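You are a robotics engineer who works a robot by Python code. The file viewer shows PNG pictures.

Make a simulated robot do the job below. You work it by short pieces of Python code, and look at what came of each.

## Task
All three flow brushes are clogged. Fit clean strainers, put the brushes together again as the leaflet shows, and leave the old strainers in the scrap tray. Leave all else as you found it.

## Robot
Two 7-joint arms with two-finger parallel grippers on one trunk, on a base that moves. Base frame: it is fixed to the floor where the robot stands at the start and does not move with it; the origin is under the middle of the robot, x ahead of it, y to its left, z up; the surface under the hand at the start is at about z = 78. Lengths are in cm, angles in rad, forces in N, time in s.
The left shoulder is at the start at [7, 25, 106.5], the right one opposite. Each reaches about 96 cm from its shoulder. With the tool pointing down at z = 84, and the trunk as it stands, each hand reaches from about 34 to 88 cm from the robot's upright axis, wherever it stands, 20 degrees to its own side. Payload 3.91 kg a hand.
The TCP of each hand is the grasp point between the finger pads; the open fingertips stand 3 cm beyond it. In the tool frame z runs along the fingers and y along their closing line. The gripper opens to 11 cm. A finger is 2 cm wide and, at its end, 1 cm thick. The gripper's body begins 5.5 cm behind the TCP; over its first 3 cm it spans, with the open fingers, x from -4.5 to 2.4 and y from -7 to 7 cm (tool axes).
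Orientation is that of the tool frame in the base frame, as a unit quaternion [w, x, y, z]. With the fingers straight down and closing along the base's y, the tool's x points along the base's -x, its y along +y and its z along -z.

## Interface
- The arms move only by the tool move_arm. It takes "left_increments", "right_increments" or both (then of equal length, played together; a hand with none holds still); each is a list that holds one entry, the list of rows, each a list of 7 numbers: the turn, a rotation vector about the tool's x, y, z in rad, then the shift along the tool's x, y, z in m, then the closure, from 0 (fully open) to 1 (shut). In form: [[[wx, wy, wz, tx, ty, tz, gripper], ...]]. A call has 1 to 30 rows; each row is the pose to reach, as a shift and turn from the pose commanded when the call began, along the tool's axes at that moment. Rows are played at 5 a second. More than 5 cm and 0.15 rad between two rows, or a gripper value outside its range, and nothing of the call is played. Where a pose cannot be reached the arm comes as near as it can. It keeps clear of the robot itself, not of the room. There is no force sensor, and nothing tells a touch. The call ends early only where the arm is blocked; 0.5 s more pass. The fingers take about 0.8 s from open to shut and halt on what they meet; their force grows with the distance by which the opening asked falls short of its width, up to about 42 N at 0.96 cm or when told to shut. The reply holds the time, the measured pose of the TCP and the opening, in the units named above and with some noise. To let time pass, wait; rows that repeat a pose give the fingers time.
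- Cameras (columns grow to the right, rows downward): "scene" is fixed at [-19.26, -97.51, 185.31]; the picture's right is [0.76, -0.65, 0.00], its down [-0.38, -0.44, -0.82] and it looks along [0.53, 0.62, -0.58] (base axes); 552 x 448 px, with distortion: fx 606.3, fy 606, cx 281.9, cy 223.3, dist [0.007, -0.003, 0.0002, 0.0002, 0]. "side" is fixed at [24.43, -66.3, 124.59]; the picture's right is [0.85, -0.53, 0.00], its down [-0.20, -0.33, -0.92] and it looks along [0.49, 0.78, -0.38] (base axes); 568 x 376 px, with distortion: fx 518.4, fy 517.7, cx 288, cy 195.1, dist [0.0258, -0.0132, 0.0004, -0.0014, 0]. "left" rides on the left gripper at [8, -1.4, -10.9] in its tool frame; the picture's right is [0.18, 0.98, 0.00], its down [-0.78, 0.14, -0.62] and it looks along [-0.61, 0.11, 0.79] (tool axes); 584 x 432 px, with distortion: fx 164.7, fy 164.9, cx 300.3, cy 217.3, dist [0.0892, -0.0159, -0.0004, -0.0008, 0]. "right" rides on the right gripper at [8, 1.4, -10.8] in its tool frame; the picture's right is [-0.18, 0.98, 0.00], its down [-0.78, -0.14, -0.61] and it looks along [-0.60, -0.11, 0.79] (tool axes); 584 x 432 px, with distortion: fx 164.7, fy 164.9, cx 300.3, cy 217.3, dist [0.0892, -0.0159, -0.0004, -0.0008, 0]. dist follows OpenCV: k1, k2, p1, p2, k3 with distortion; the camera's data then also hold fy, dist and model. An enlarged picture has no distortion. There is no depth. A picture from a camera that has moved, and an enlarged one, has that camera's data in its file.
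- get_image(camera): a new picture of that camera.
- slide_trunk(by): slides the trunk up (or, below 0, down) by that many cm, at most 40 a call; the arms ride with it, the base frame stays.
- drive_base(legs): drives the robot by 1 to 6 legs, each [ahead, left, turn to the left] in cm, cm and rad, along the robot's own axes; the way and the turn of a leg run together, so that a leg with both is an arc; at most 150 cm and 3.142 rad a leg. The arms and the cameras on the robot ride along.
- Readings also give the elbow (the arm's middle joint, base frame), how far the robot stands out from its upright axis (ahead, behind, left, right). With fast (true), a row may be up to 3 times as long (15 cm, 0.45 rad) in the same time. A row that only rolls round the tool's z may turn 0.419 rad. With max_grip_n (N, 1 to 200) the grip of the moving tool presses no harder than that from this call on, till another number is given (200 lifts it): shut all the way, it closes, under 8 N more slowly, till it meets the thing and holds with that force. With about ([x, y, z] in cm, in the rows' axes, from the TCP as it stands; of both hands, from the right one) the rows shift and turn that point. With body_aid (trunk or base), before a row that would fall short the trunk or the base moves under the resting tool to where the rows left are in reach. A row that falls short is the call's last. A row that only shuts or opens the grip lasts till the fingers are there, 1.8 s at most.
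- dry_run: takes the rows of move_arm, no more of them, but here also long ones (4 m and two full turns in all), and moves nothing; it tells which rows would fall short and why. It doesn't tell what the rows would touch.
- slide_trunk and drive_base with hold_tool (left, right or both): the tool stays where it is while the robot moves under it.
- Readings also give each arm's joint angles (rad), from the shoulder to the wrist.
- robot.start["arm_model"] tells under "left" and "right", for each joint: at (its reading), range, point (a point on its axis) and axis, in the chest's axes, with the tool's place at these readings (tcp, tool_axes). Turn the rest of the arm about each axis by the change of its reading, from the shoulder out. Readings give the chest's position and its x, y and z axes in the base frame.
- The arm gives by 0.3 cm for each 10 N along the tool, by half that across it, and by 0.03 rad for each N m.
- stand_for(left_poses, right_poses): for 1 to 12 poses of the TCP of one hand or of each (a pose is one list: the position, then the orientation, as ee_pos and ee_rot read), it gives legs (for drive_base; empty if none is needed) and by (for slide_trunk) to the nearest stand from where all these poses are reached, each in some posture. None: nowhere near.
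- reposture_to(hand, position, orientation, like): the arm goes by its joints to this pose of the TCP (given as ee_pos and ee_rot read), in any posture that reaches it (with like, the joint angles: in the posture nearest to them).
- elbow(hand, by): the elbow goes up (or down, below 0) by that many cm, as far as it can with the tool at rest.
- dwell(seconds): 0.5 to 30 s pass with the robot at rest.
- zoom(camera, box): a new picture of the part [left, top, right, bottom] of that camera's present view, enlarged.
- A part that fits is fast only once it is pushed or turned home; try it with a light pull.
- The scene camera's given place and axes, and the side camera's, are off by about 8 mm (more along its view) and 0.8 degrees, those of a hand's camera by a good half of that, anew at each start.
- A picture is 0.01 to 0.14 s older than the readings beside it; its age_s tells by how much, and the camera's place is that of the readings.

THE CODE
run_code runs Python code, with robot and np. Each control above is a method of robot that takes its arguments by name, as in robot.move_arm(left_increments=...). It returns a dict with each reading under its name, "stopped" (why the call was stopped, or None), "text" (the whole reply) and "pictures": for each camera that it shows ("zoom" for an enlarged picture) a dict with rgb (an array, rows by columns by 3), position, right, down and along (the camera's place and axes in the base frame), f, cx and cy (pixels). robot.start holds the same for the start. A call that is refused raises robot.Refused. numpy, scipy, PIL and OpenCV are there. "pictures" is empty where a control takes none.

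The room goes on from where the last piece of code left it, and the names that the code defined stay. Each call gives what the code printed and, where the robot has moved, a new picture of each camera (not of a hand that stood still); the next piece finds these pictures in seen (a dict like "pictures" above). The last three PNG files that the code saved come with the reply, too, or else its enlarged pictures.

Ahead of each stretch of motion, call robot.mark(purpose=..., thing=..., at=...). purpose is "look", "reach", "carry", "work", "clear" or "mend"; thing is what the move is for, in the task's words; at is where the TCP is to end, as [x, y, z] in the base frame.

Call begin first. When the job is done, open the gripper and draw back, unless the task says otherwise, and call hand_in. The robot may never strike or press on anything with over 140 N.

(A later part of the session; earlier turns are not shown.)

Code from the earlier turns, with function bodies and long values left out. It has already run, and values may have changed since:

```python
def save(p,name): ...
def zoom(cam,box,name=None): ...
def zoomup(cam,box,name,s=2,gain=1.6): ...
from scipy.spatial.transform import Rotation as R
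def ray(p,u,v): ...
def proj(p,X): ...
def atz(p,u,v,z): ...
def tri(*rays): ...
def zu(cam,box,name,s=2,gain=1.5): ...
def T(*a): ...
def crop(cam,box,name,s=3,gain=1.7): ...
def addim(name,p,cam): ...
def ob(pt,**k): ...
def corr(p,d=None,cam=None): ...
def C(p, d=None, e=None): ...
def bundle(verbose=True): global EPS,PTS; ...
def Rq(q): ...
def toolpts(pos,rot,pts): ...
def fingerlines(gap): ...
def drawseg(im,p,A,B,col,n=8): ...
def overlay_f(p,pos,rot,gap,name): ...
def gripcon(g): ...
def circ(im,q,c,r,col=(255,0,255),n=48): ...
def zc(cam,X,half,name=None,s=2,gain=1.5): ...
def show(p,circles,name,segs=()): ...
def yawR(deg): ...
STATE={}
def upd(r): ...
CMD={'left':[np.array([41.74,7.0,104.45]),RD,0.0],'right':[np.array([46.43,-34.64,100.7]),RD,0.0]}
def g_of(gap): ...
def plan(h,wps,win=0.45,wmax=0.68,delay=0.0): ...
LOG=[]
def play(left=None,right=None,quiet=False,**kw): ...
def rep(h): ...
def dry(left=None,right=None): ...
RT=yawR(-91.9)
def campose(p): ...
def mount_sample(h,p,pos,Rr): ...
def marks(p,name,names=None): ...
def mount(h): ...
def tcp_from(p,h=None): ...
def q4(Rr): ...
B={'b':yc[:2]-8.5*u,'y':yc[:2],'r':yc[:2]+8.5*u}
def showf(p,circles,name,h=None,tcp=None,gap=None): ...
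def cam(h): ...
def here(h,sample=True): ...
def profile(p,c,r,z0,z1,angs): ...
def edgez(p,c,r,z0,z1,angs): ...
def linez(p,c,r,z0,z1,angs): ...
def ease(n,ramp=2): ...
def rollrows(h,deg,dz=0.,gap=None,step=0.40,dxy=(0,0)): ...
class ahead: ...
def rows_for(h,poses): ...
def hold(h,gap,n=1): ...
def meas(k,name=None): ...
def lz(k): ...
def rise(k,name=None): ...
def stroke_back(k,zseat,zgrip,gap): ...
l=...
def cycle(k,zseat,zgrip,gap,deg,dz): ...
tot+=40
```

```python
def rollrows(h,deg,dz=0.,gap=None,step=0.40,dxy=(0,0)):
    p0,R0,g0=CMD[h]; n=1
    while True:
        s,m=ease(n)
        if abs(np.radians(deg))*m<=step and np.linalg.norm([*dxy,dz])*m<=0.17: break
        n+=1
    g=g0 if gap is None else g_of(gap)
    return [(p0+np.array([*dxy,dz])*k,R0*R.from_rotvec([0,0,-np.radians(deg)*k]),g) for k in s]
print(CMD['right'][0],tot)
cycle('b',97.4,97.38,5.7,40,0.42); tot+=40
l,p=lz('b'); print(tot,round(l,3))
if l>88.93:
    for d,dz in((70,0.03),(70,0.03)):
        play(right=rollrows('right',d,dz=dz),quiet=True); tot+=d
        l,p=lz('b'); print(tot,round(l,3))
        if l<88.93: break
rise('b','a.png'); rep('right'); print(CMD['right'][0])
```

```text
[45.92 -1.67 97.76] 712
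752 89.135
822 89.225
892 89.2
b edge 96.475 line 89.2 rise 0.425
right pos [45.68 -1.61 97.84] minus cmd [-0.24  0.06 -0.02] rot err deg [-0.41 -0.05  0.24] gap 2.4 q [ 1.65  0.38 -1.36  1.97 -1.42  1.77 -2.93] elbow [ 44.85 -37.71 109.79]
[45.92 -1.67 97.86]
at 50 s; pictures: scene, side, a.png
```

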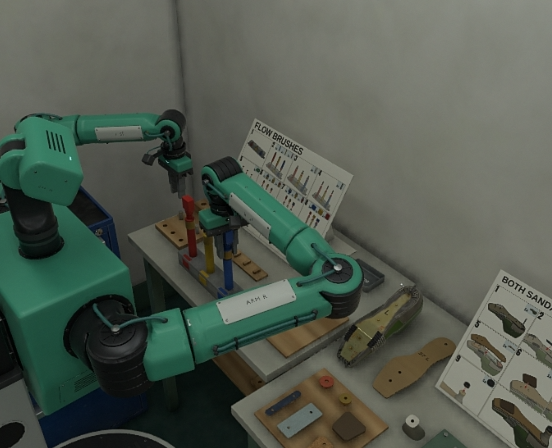

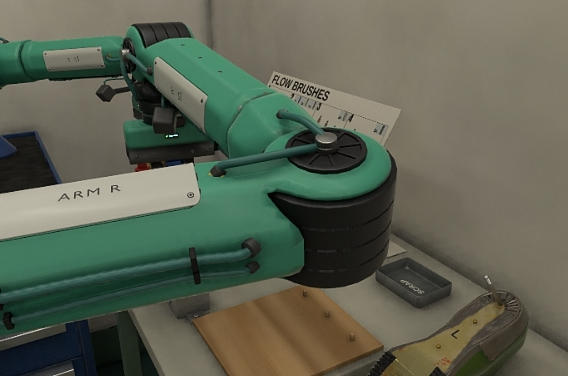

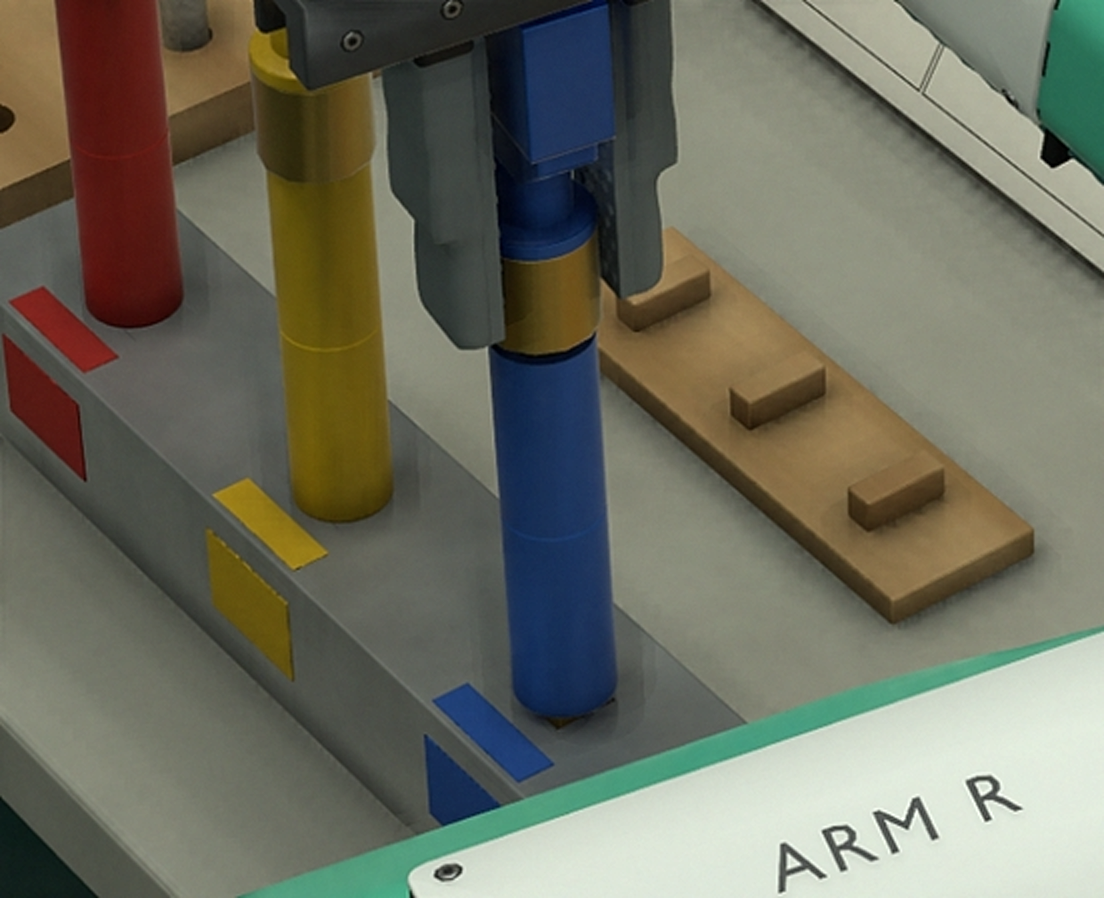

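```python
free=False
for i in range(2):
    z=CMD['right'][0][2]
    cycle('b',z-0.39,z-0.40,5.7,40,0.42); tot+=40
    l,p=lz('b'); print(tot,round(l,3))
    if l<88.93: free=True; break
    for d,dz in((70,0.03),(70,0.03)):
        play(right=rollrows('right',d,dz=dz),quiet=True); tot+=d
        l,p=lz('b'); print(tot,round(l,3))
        if l<88.93: free=True; break
    rise('b')
    if free: break
rise('b','a.png'); rep('right'); print(CMD['right'][0],free)
```

```text
932 89.02
1002 89.14
1072 89.195
b edge 96.56 line 89.195 rise 0.515
1112 88.77
b edge 96.15 line 88.775 rise 0.525
right pos [45.83 -1.66 97.91] minus cmd [-0.09  0.01 -0.05] rot err deg [ 0.06  0.1  -0.1 ] gap 2.4 q [ 1.75  0.4  -1.48  1.97 -1.35  1.66 -0.51] elbow [ 43.96 -38.74 113.4 ]
[45.92 -1.67 97.96] True
at 63 s; pictures: scene, right, side, a.png
```

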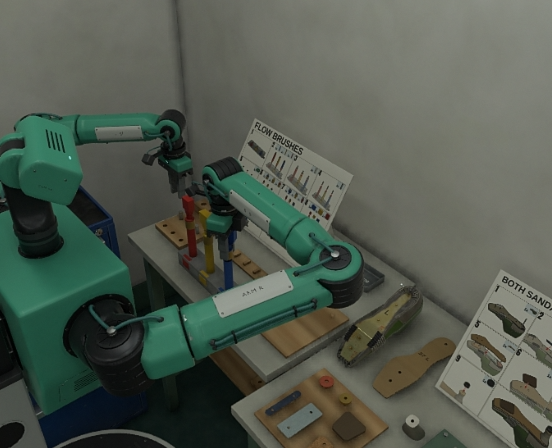

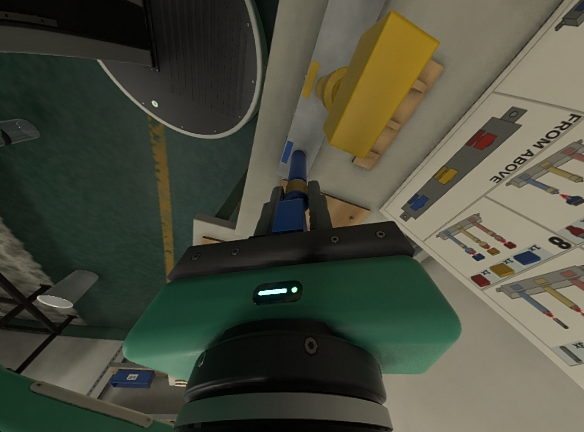

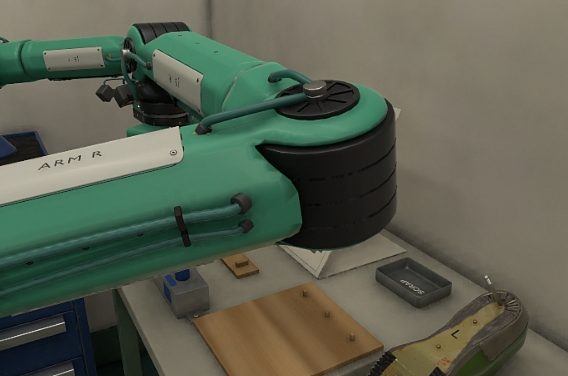

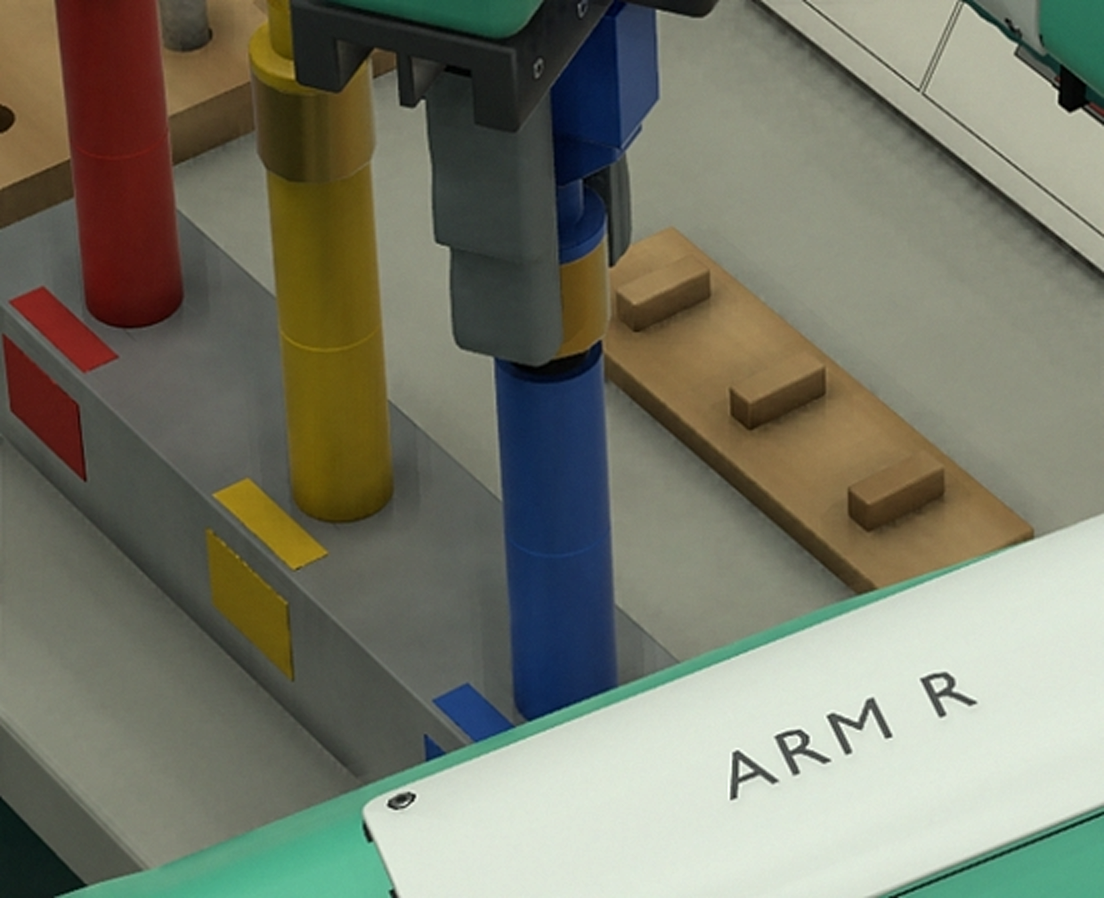

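```python
robot.mark(purpose='carry',thing='blue collar with head and cap, to the board',at=[52,-23,84.2])
play(right=plan('right',[((*B['b'],101.0),None,None,4),((46.5,-3,102.5),yawR(-70),None,8)],win=0.3))
here('right')
Sx=zc('scene',(*B['b'],96),30,'a.png')
Rx=zc('right',(*B['b'],95),45,'b.png')
Dx=zc('side',(*B['b'],95),47,'c.png')
```

```text
right pos [ 46.42  -2.9  102.64] minus cmd [-0.08  0.1   0.14] rot err deg [-0.22  0.29 -0.05] gap 2.4 q [ 1.83  0.42 -1.45  1.93 -1.26  1.7  -0.38] elbow [ 43.14 -39.54 116.59]
right cam tcp [ 46.42  -2.92 102.54] minus cmd [-0.08  0.08  0.04] rot err [-0.08  0.34 -0.  ] gap 2.4
at 65 s; pictures: scene, right, side, a.png, b.png, c.png
```

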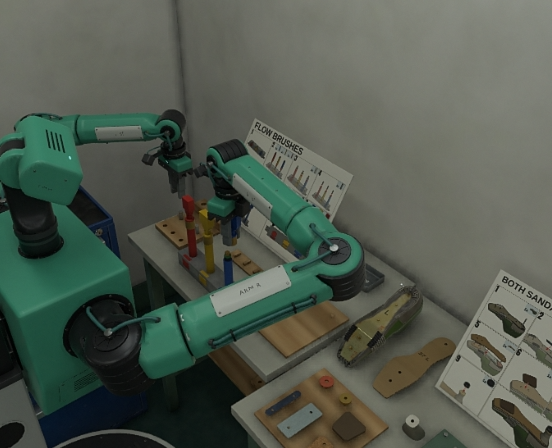

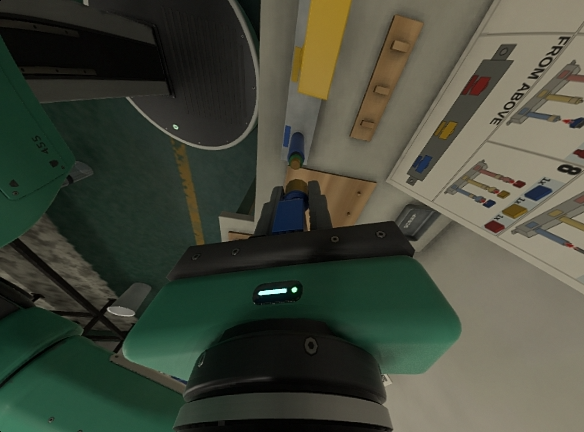

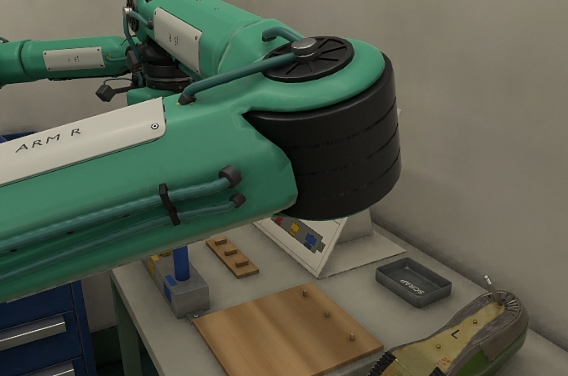

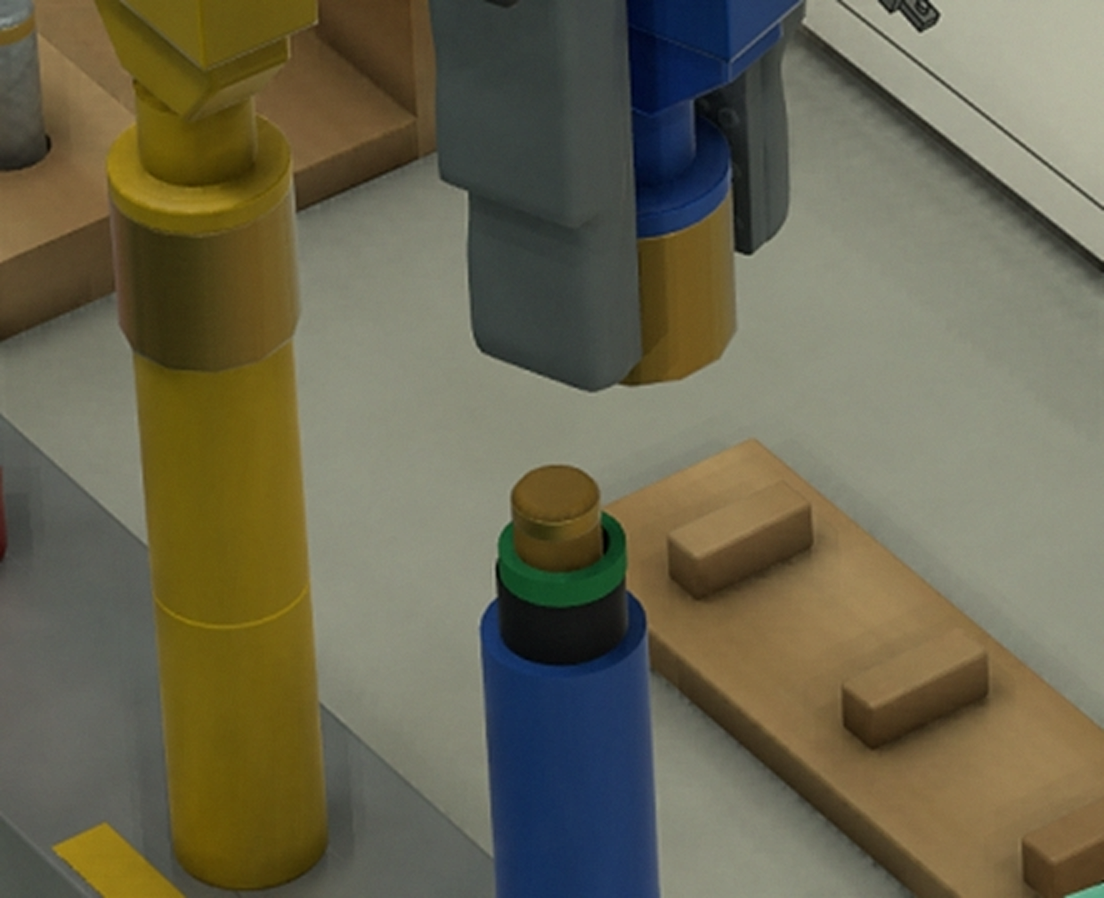

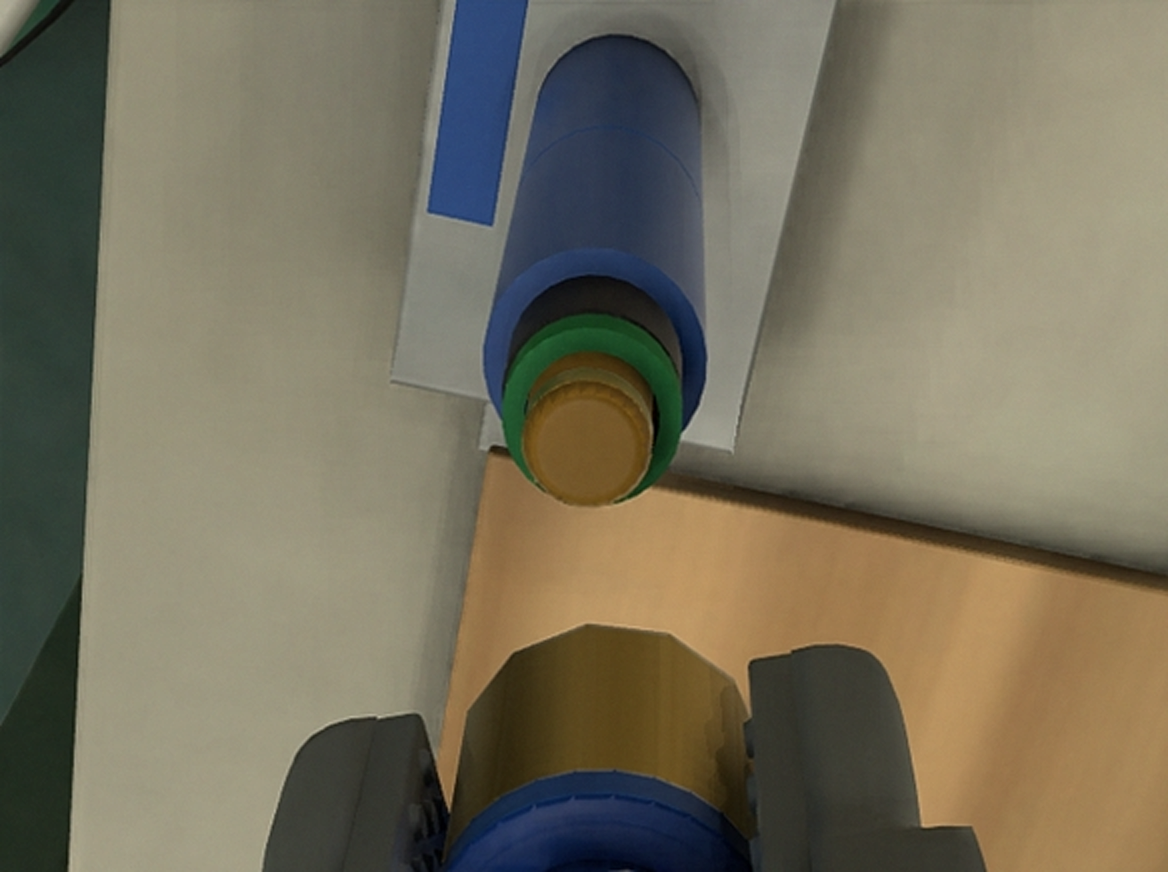

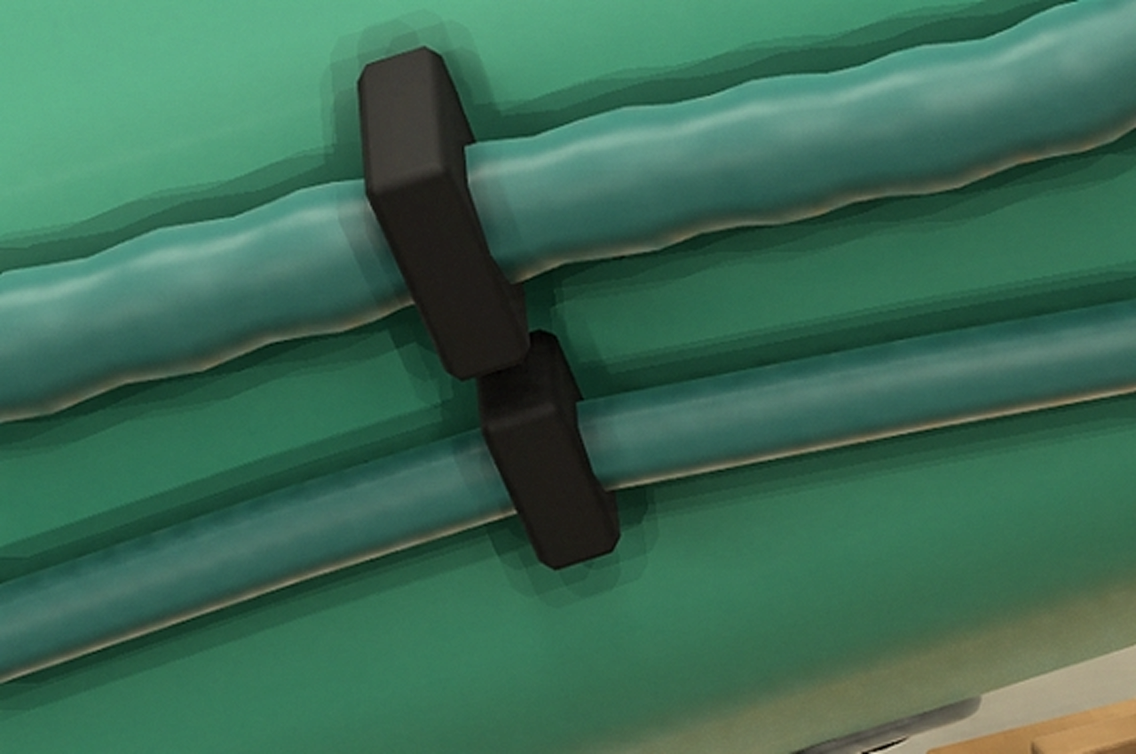

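```python
print('strainer top',tri(ray(C(Sx),556,492),ray(C(Rx),587,446)))
c=np.array([45.9,-1.66])
cs2=[((*c,93.35),1.1),((*c,94.35),0.85),((*c,94.85),0.84),((*c,94.85),0.62),((*c,95.65),0.55)]
a,Rt=tcp_from(Rx)
held=[(a+Rt.apply([0,0,3.68]),1.2),(a+Rt.apply([0,0,0.98]),1.21)]
show(Sx,cs2+held,'a.png'); show(Rx,cs2+held,'b.png')
```

```text
strainer top (array([45.91, -1.63, 95.48]), [0.02, 0.02])
at 65 s; pictures: a.png, b.png
```

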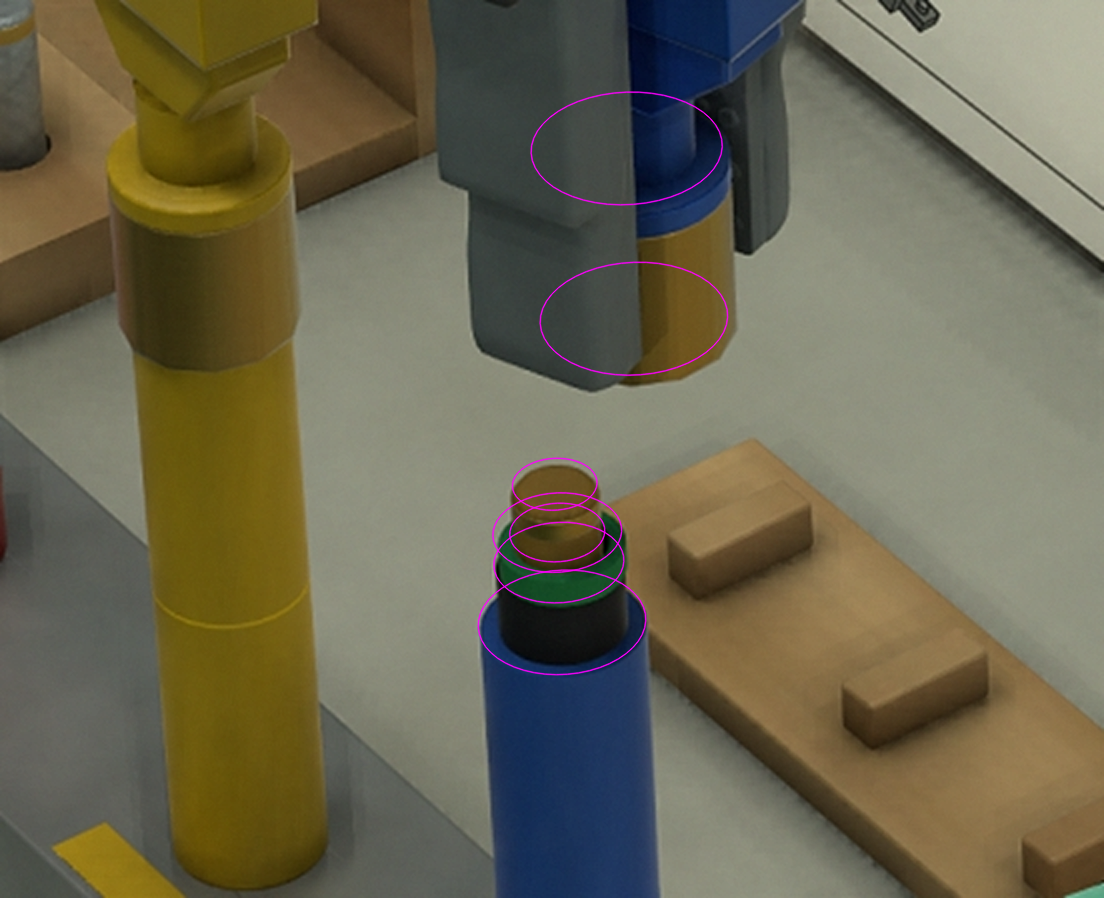

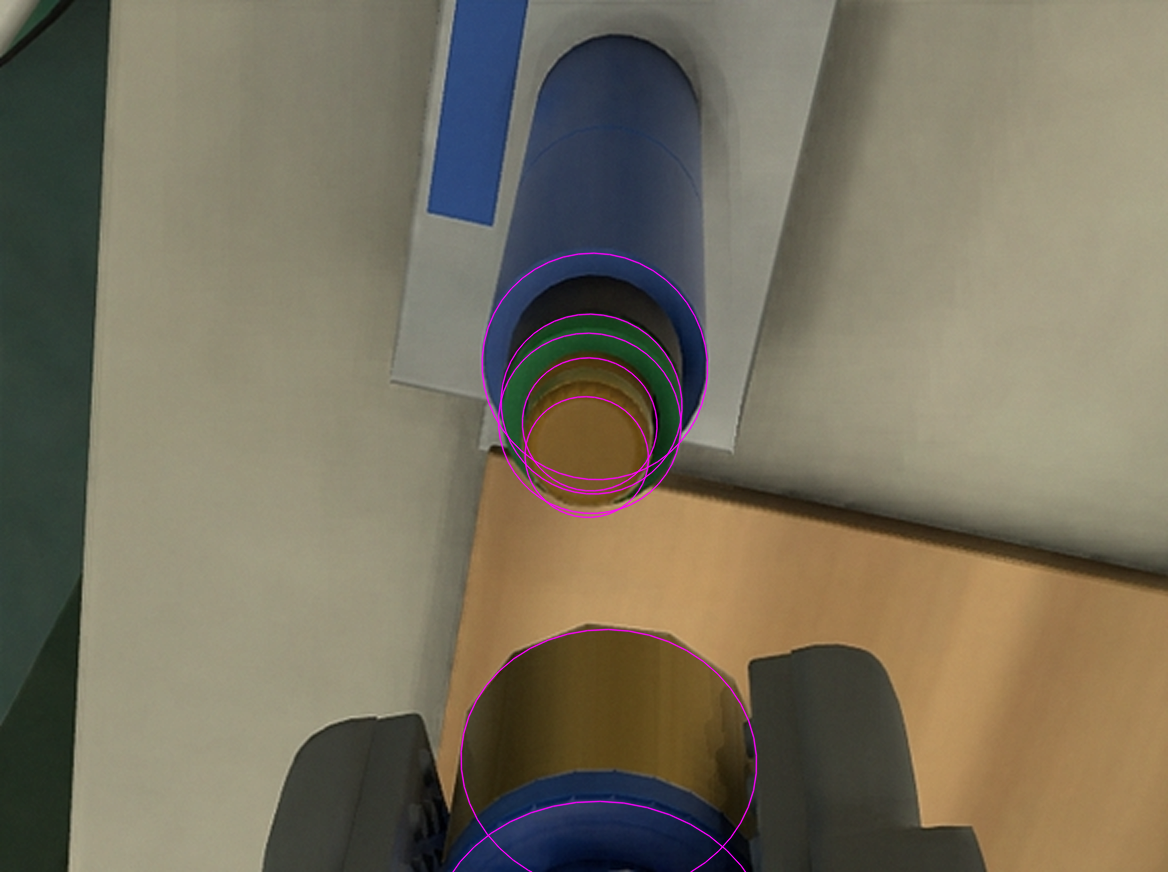

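```python
PK={'b':np.array([52.,-23.0]),'y':np.array([52.,-16.8]),'r':np.array([52.,-10.8])}
RP=yawR(-90)
play(right=plan('right',[((51.5,-21.5,92),RP,None,18),((*PK['b'],88.5),None,None,12),((*PK['b'],85.2),None,None,7),((*PK['b'],84.22),None,None,2)]))
a,Rt=here('right')
held=[((*PK['b'],80.55),1.2)]
Dx=zc('side',(*PK['b'],83),47); showf(Dx,held,'a.png','right',(a,Rt))
Rx=zc('right',(*PK['b'],81.5),45); showf(Rx,held,'b.png')
```

```text
right pos [ 51.93 -23.03  84.44] minus cmd [-0.07 -0.03  0.22] rot err deg [ 0.08  0.08 -0.16] gap 2.4 q [ 1.57  0.91 -1.64  2.01 -1.61  1.5  -0.46] elbow [ 33.32 -55.23 106.29]
right cam tcp [ 51.92 -23.16  84.62] minus cmd [-0.08 -0.16  0.4 ] rot err [ 0.    0.13 -0.16] gap 2.4
at 68 s; pictures: scene, right, side, a.png, b.png
```

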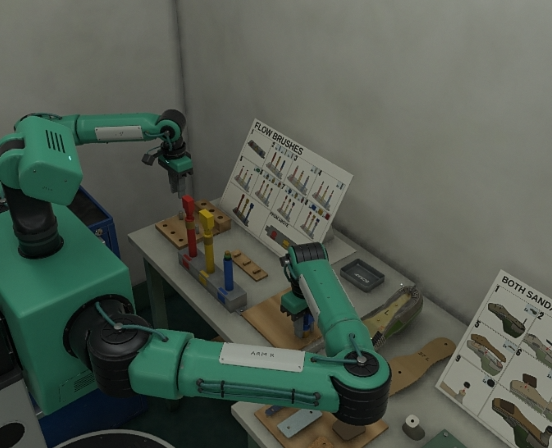

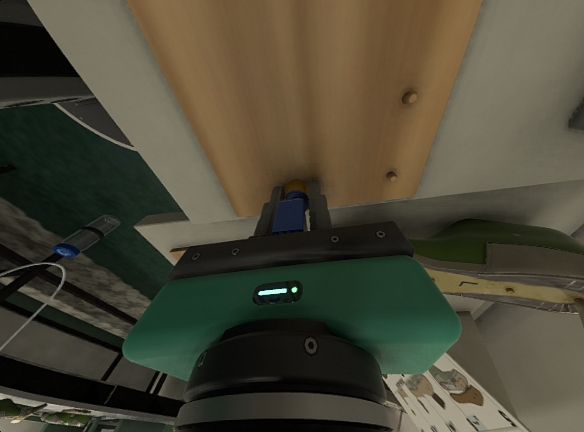

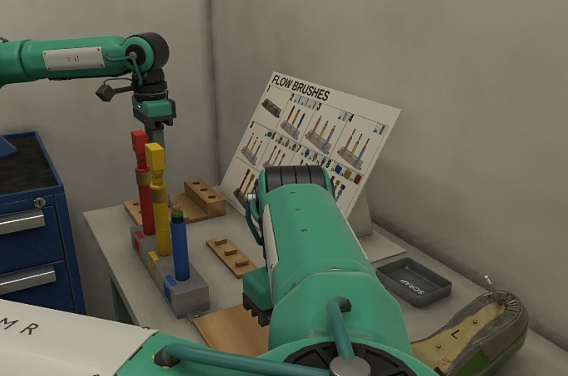

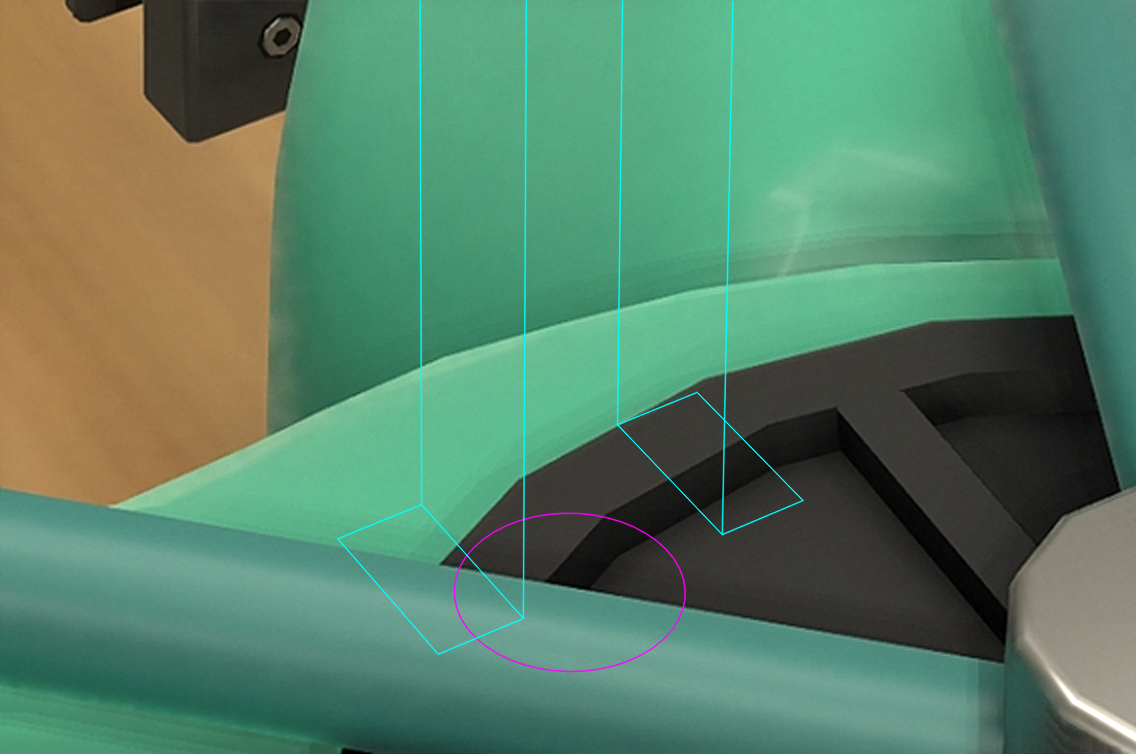

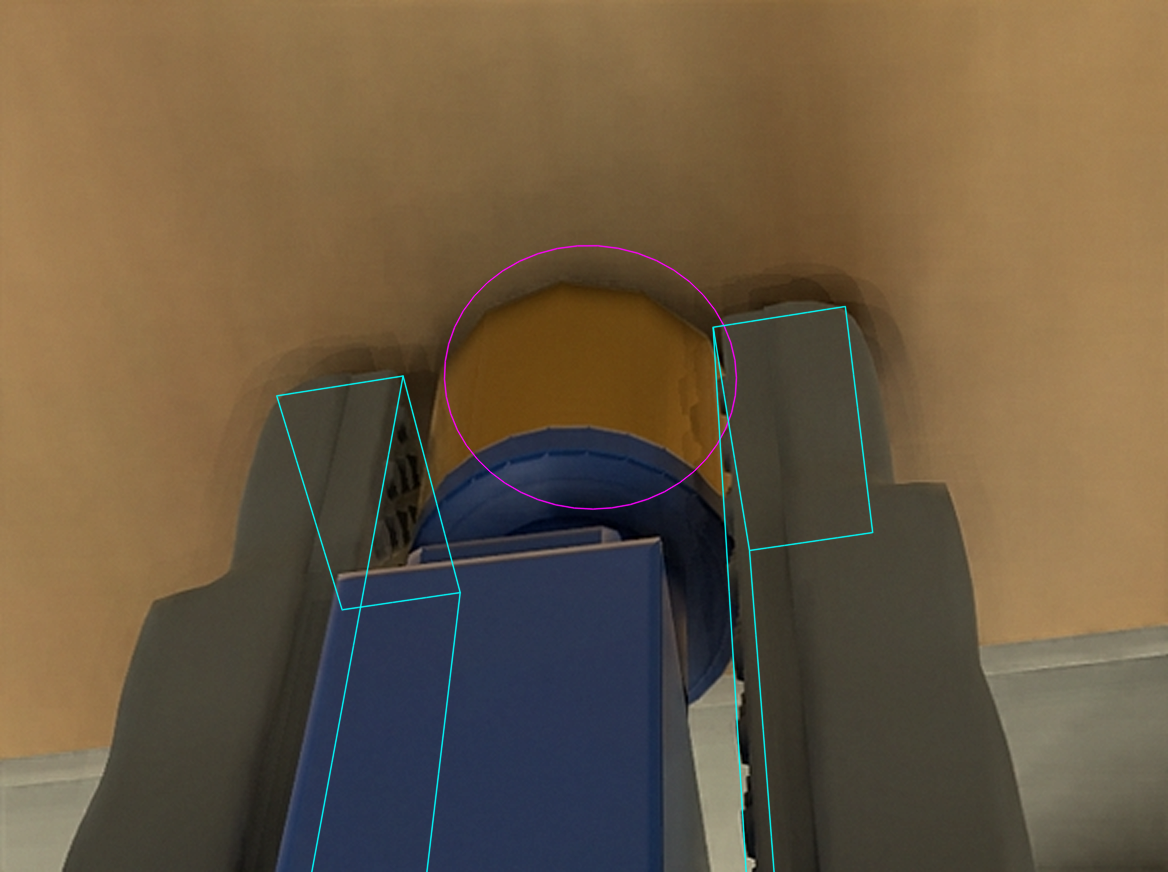

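```python
a,Rt=tcp_from(Rx); a=(a+STATE['right']['p'])/2
Sx=zc('scene',(*PK['b'],83),30); showf(Sx,held,'a.png','right',(a,Rt)); save(Sx,'b.png')
Rx=zu('right',[230,60,450,230],None); Rx['cam']='right'; marks(Rx,'c.png')
print(LOG[-1])
```

```text
time_s: 67.8
left_ee_pos: [54.9, 34.97, 93.24]
left_ee_rot: [0.001, 0.001, 1.0, -0.001]
left_finger_gap: 2.74
left_joint angles: [1.681, 1.093, -1.553, 1.874, -1.489, 1.663, -2.36]
left_elbow: [26.77, 59.59, 108.8]
right_ee_pos: [51.93, -23.03, 84.44]
right_ee_rot: [-0.001, 0.708, 0.706, 0.0]
right_finger_gap: 2.4
right_joint angles: [1.566, 0.906, -1.644, 2.012, -1.609, 1.499, -0.459]
right_elbow: [33.32, -55.23, 106.29]
right joints allow a turn about the tool's z of: [3.491, -2.443]
trunk travel left (down, up): [-50.0, 44.0]
robot x, y, heading: [0.04, 0.07, 0.0]
stands out: [60.4, 29.0, 67.0, 62.4]
chest position: [0.4, 0.05, 106.47]
chest axes: [[1.0, 0.0, -0.0032], [0.0, 1.0, -0.0004], [0.0032, 0.0004, 1.0]]
at 68 s; pictures: a.png, b.png, c.png
```

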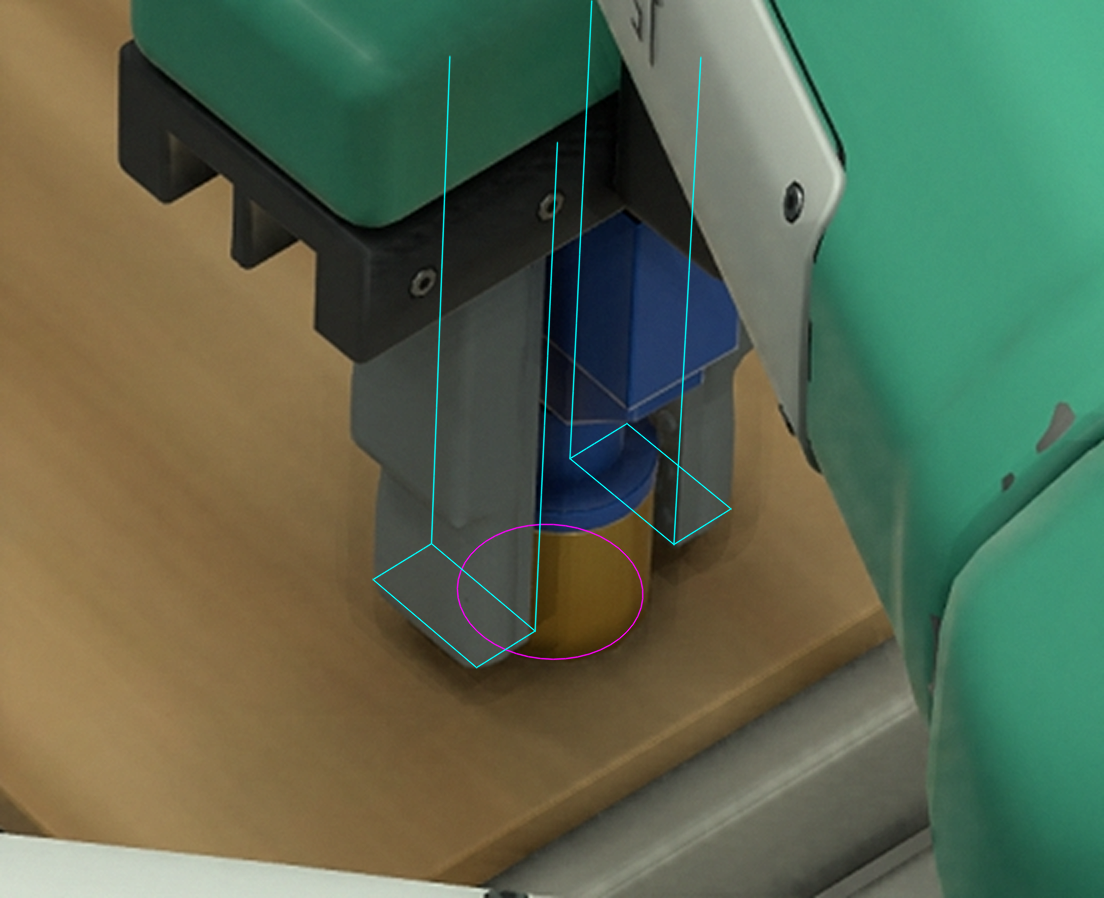

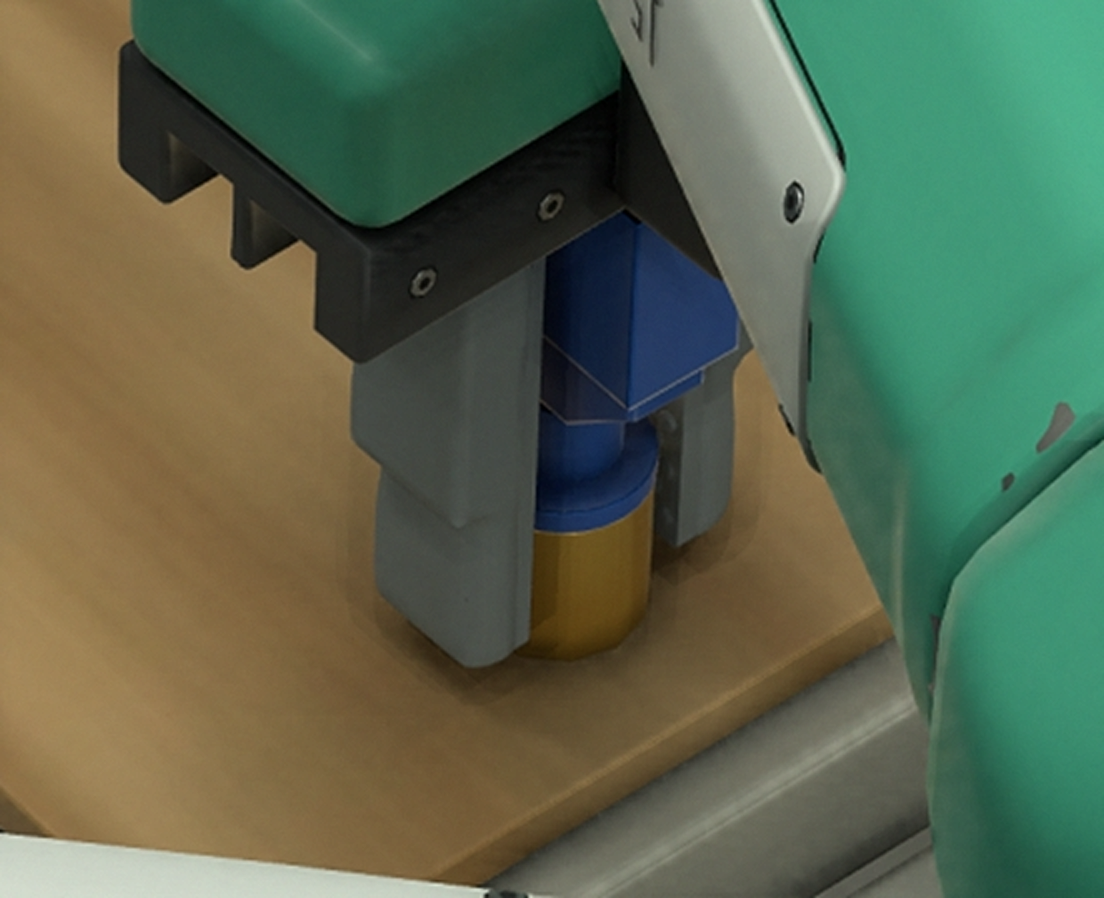

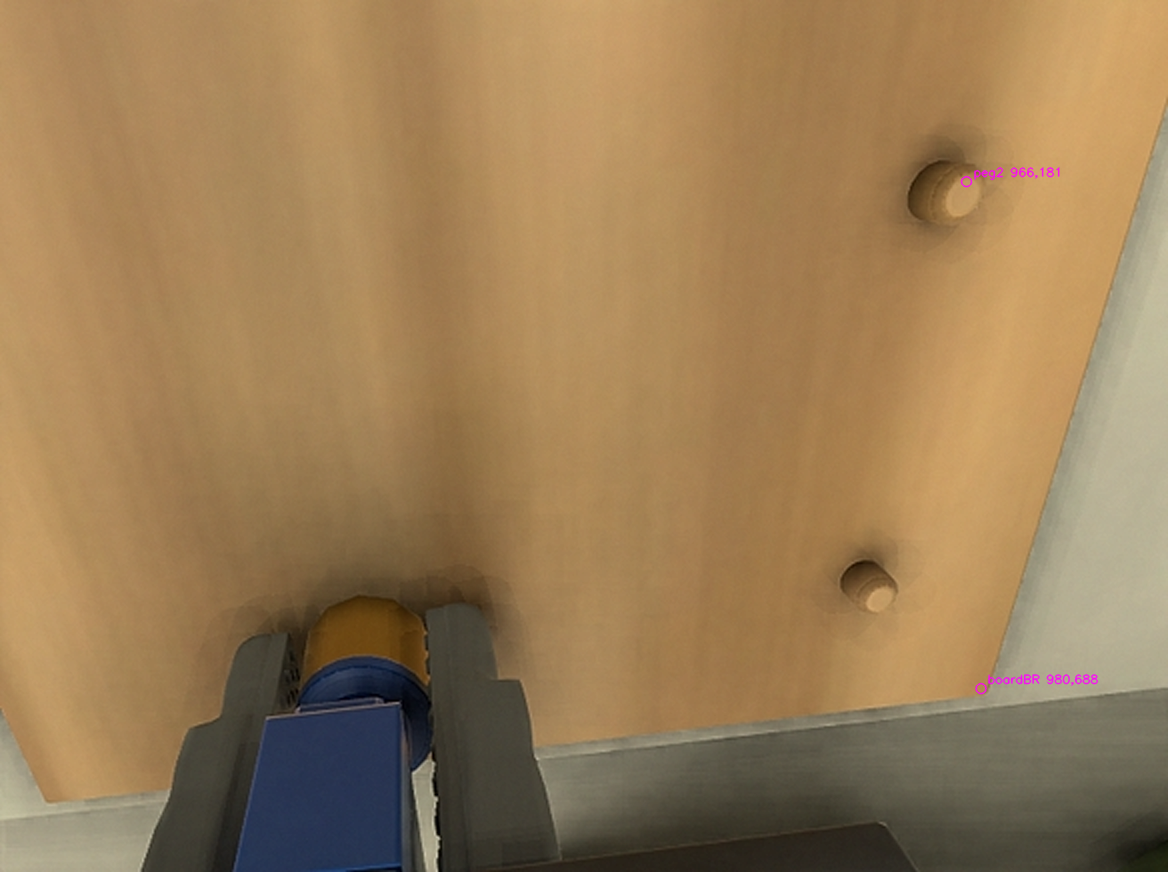

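```python
robot.mark(purpose='clear',thing='blue collar with head and cap',at=[52,-23,94])
play(right=[(np.r_[PK['b'],84.42],RP,1.0),(np.r_[PK['b'],84.45],RP,g_of(2.7)),(np.r_[PK['b'],84.45],RP,g_of(3.2)),(np.r_[PK['b'],84.45],RP,g_of(4.2))],quiet=True)
PARK={'b':dict(cmd=np.r_[PK['b'],84.45])}
Rx=zc('right',(*PK['b'],81.5),45,'a.png'); PARK['b']['img']=Rx
OFF=np.array([0.08,-0.05])
robot.mark(purpose='reach',thing='yellow brush collar',at=[*B['y'],97.05])
play(right=plan('right',[((*PK['b'],94.5),None,4.4,12),((47.5,-3,105.5),None,None,20),((*(B['y']+OFF),107),RT,None,18),((*(B['y']+OFF),101),None,None,10),((*(B['y']+OFF),97.0),None,3.7,7)]))
here('right')
def ccs(k): return [((*B[k],93.35),1.2),((*B[k],96.05),1.21),((*B[k],84.03),1.1)]
Rx=zc('right',(*B['y'],94),55); showf(Rx,ccs('y'),'b.png')
Sx=zc('scene',(*PK['b'],84),30,'c.png')
```

```text
right pos [46.02  6.79 96.87] minus cmd [-0.23  0.03 -0.13] rot err deg [-0.32  0.01 -0.21] gap 3.65 q [ 1.8   0.18 -1.56  1.81 -1.34  1.57  0.09] elbow [ 45.79 -30.2  115.69]
right cam tcp [46.08  6.61 96.94] minus cmd [-0.17 -0.16 -0.06] rot err [-0.42 -0.02 -0.18] gap 3.65
at 74 s; pictures: scene, right, side, a.png, b.png, c.png
```

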